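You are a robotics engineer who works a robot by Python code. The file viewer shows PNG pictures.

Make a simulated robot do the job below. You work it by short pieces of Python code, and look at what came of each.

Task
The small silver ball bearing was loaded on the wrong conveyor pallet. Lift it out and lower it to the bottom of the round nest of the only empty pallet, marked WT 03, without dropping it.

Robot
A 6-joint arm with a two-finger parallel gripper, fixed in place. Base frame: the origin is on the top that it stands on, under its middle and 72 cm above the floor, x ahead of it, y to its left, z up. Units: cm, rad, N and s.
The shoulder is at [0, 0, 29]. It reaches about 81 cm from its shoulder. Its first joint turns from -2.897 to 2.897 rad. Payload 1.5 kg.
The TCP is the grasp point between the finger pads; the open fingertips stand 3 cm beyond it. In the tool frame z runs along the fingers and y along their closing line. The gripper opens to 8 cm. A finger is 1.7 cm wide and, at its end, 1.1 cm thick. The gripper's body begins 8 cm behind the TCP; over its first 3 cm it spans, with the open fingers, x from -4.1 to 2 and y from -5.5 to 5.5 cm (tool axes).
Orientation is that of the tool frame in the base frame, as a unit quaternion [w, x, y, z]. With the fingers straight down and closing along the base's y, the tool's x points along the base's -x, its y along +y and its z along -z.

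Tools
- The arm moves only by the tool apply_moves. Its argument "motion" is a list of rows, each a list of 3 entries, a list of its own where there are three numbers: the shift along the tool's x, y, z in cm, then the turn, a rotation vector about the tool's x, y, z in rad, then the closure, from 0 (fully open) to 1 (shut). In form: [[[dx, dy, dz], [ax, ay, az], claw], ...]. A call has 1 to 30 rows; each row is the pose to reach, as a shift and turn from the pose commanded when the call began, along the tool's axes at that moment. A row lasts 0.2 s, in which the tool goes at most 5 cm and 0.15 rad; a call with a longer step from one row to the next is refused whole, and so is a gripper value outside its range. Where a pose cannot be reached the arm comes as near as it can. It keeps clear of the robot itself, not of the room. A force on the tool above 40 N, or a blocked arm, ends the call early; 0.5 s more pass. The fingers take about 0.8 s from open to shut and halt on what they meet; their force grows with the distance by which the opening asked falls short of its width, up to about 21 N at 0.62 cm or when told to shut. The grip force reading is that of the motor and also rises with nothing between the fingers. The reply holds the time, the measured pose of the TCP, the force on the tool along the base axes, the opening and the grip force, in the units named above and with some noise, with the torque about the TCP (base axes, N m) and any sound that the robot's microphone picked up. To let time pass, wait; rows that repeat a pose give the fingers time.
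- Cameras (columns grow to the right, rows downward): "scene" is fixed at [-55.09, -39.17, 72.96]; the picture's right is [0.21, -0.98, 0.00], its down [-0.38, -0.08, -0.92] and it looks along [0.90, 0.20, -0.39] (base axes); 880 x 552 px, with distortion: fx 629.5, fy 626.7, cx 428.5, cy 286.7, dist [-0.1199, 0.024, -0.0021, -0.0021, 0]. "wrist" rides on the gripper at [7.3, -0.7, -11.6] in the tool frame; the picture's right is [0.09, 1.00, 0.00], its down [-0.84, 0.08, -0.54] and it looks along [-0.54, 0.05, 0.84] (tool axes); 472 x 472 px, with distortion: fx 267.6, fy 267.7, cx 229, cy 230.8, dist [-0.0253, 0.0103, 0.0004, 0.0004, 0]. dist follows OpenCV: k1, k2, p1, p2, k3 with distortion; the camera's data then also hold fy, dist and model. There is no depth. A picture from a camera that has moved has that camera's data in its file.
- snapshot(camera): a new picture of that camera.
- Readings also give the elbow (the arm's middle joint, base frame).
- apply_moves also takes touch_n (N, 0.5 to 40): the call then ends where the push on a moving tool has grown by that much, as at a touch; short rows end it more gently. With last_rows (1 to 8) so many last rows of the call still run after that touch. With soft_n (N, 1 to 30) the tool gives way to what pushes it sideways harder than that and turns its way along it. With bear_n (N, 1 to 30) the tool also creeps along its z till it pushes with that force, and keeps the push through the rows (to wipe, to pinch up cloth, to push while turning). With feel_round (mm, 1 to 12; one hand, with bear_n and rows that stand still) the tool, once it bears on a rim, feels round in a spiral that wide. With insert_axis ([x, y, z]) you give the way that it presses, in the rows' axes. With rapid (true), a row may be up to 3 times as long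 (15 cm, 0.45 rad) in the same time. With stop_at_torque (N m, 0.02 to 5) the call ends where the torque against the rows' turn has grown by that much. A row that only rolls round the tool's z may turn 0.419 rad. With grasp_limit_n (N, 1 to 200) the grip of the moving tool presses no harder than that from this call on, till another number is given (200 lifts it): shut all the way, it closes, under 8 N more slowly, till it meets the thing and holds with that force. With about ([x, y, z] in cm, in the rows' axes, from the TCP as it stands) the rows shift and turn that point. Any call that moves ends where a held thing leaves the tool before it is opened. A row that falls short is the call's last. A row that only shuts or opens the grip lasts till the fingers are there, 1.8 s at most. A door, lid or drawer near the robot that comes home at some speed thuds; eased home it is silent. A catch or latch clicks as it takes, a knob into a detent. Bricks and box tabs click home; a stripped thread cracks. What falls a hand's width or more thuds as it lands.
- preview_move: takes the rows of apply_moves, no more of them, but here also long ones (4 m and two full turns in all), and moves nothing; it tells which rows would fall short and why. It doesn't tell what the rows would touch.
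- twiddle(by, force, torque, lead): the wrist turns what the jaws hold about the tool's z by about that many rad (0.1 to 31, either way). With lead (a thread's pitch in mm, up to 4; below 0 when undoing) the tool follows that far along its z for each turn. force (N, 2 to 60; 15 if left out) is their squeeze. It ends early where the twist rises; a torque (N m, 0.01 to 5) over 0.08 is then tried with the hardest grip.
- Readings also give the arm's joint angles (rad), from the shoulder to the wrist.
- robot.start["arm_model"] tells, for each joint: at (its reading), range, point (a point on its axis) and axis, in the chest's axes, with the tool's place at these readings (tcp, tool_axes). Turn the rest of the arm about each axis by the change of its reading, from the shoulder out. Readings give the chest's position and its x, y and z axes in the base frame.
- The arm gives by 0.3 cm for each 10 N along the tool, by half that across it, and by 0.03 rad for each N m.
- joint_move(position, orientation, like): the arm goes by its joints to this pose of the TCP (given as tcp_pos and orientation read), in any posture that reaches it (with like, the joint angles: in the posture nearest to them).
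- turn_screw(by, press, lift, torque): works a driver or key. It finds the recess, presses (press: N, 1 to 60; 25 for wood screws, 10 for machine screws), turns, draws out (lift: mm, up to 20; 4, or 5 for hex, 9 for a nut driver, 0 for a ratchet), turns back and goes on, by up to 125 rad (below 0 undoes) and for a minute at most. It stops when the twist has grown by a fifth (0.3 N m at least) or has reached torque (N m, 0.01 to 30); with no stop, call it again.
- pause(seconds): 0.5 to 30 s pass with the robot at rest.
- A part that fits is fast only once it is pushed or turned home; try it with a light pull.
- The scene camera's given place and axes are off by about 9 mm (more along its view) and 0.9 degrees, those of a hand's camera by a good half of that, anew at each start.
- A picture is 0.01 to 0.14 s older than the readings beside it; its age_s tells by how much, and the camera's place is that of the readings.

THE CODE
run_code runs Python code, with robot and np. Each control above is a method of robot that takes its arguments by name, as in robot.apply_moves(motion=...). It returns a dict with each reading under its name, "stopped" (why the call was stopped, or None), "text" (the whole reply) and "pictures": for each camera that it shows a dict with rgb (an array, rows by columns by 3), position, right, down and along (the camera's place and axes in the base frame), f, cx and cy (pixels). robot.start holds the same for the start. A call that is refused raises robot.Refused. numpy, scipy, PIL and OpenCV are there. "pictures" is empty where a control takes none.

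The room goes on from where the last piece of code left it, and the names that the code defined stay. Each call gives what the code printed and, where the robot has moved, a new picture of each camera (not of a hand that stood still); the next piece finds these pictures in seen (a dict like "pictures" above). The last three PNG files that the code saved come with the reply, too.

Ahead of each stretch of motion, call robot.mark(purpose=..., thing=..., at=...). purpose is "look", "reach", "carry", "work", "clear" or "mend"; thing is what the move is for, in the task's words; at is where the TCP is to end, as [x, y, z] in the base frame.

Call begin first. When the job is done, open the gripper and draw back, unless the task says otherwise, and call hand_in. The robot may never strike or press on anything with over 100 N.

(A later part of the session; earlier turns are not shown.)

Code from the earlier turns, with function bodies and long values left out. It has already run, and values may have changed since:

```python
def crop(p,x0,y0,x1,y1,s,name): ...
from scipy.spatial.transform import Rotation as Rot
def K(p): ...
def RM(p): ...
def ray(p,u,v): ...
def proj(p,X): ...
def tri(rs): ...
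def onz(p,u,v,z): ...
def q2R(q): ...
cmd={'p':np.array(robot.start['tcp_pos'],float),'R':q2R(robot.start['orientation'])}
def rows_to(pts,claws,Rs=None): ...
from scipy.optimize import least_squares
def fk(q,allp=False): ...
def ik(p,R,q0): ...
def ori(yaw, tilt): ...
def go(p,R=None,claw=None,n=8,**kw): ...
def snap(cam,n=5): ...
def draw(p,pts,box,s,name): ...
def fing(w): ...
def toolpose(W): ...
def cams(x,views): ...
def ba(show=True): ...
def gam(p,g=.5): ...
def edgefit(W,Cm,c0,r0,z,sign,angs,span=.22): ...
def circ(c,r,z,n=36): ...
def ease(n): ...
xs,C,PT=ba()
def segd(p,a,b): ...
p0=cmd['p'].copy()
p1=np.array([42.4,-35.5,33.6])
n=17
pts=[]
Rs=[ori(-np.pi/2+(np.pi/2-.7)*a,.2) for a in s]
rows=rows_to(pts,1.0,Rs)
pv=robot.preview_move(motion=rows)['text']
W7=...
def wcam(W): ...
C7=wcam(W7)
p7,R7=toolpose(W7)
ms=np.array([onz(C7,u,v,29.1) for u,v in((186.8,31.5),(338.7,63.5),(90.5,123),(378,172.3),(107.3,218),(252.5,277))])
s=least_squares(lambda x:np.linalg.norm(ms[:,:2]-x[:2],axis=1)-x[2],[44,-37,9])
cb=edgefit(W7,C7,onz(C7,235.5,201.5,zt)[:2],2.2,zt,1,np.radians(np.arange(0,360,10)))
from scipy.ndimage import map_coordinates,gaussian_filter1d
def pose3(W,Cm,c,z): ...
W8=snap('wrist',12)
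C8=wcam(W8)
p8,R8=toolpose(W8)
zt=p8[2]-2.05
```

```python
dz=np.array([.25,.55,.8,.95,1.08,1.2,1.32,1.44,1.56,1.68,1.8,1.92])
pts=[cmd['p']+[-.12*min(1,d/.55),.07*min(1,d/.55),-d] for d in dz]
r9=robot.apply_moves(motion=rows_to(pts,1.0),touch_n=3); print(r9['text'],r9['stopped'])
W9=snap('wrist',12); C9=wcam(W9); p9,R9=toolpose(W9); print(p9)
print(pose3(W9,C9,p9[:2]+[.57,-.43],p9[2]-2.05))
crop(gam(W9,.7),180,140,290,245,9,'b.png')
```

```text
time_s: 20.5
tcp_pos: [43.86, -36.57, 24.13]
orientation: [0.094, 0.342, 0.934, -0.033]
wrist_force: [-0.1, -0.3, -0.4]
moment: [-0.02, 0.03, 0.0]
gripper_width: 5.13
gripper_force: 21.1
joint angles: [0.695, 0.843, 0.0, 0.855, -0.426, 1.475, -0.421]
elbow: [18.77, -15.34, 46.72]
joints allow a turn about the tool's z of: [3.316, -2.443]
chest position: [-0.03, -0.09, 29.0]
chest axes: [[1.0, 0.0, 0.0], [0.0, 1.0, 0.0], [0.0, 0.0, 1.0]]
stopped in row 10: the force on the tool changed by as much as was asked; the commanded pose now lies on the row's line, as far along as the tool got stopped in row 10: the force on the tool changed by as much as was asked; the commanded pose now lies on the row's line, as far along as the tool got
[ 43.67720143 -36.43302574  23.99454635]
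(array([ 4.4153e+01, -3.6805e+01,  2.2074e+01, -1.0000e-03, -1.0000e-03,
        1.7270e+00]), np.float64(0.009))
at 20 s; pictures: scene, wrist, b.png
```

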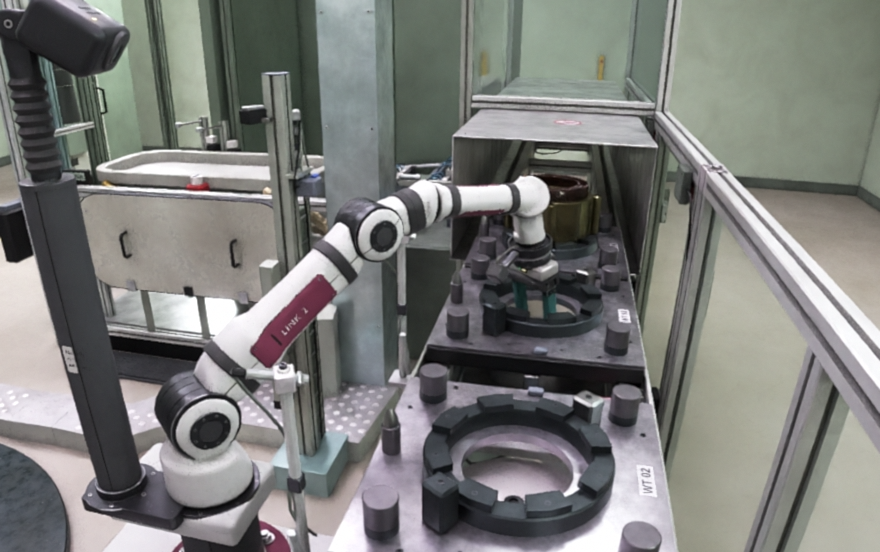

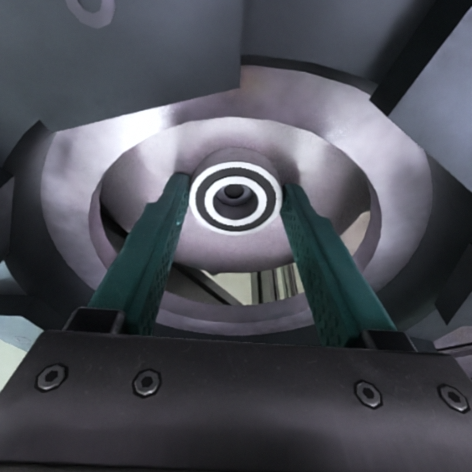

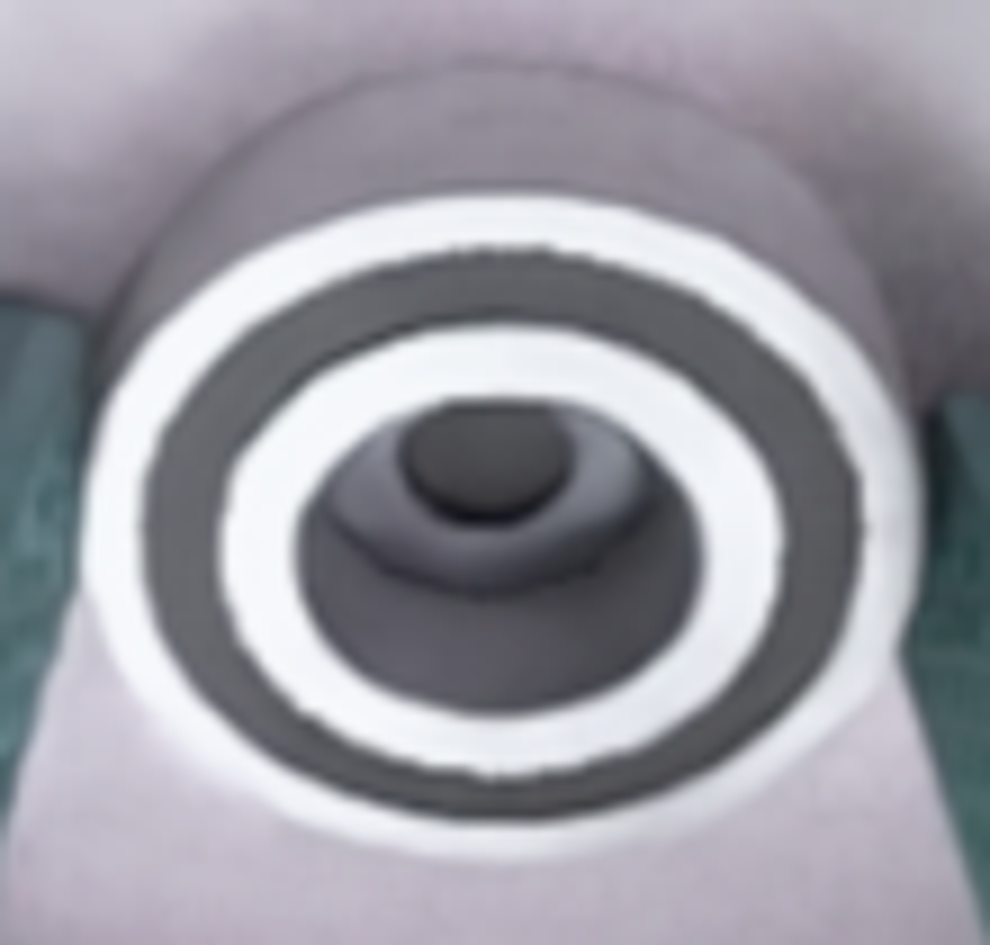

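```python
cmd['p']=np.array([43.58,-36.45,24.05])
pts=[cmd['p'].copy(),[43.52,-36.4,24.6],[43.3,-36.2,26],[42.9,-35.9,28.4],[42.3,-35.4,31.2],[41.3,-34.7,34],[39.8,-33.9,36.5],[38.2,-33.3,38.3],[37,-33,39.3],[36.5,-33,39.6]]
rows=rows_to(pts,0.17)
for r in rows[6:]: r[2]=0.0
pv=robot.preview_move(motion=rows)['text']; print(pv)
if 'would fall short' not in pv:
    robot.mark(purpose='clear',thing='small silver ball bearing',at=[36.5,-33,39.6])
    ro=robot.apply_moves(motion=rows[:1]); print(ro['gripper_width'],ro['stopped'])
    if ro['gripper_width']>6.2:
        r10=robot.apply_moves(motion=rows[1:]); print(r10['text'])
        W10=snap('wrist',8); crop(W10,0,0,472,360,3,'a.png')
```

```text
every row is in reach
6.66 None
time_s: 23.2
tcp_pos: [36.8, -33.05, 39.59]
orientation: [0.097, 0.341, 0.934, -0.034]
wrist_force: [-0.2, 0.2, 0.5]
moment: [0.03, 0.0, 0.0]
gripper_width: 8.0
gripper_force: 0.1
joint angles: [0.737, 0.536, 0.0, 0.84, -0.599, 1.897, -0.642]
elbow: [13.37, -12.07, 53.25]
joints allow a turn about the tool's z of: [3.665, -2.269]
chest position: [-0.03, -0.09, 29.0]
chest axes: [[1.0, 0.0, 0.0], [0.0, 1.0, 0.0], [0.0, 0.0, 1.0]]
at 23 s; pictures: scene, wrist, a.png
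```

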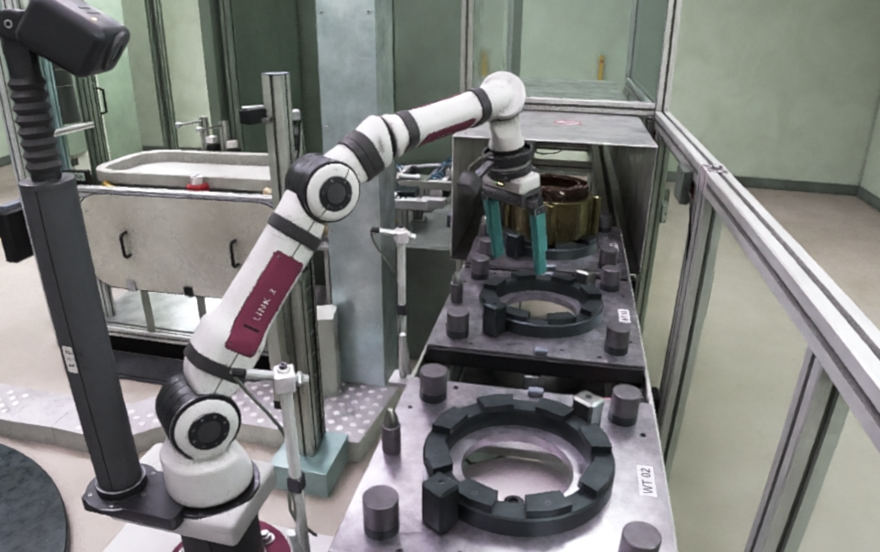

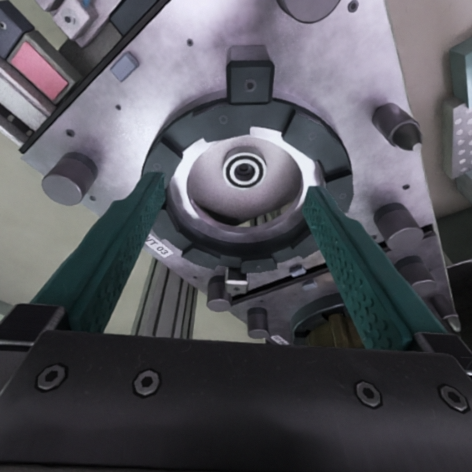

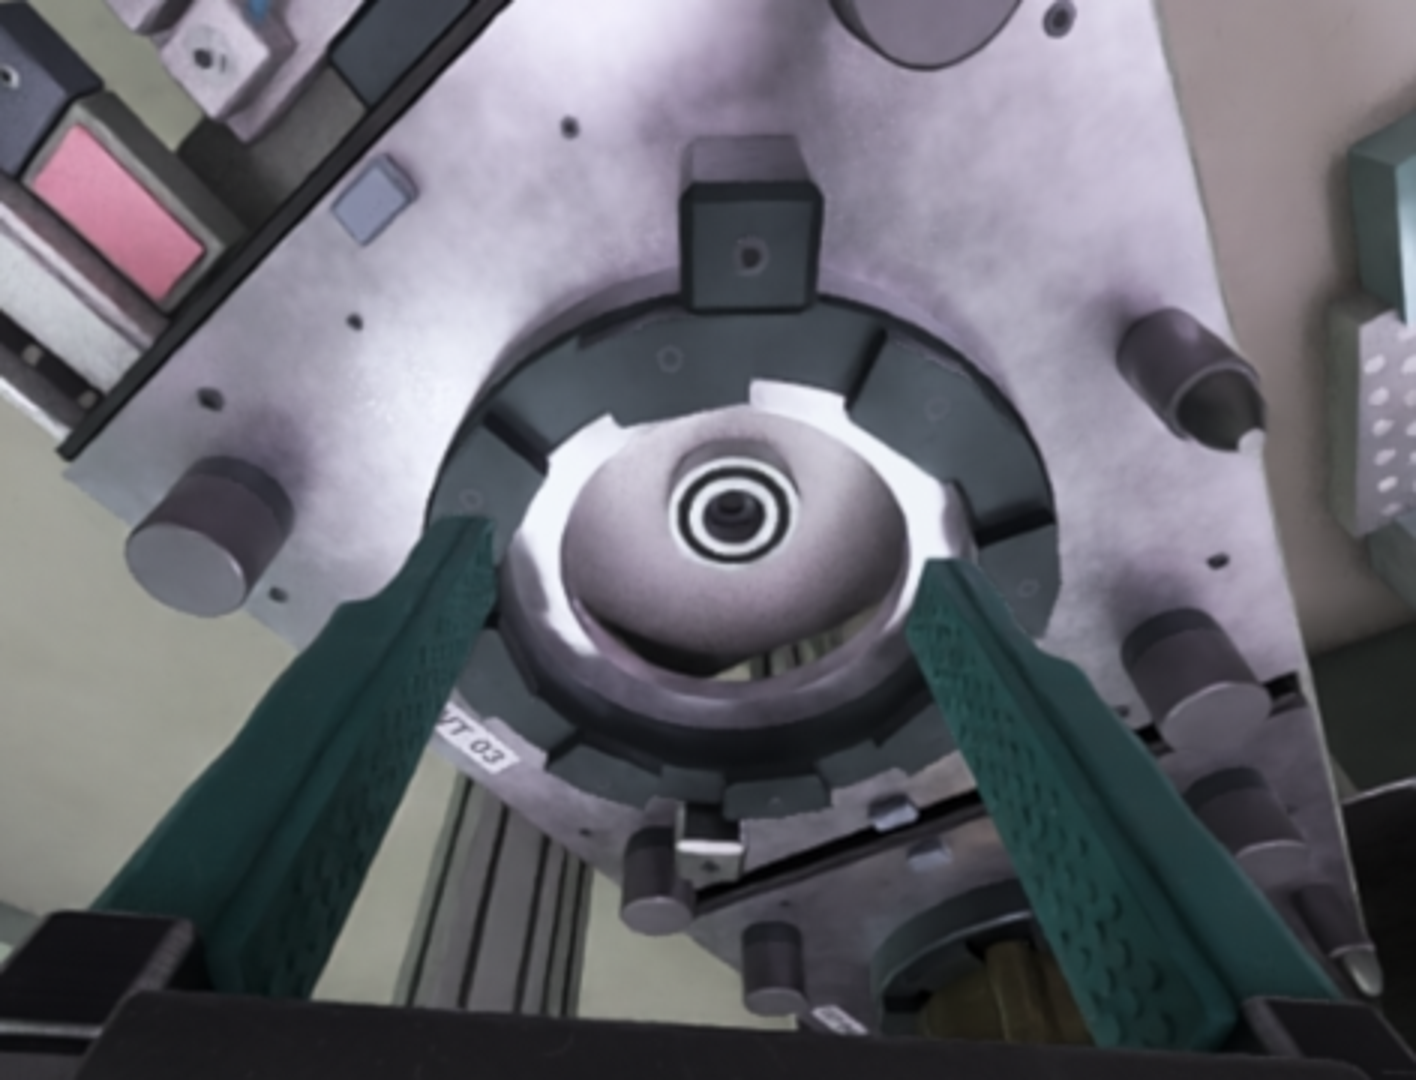

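Request:
hand_in()

```text
Handed in.
```

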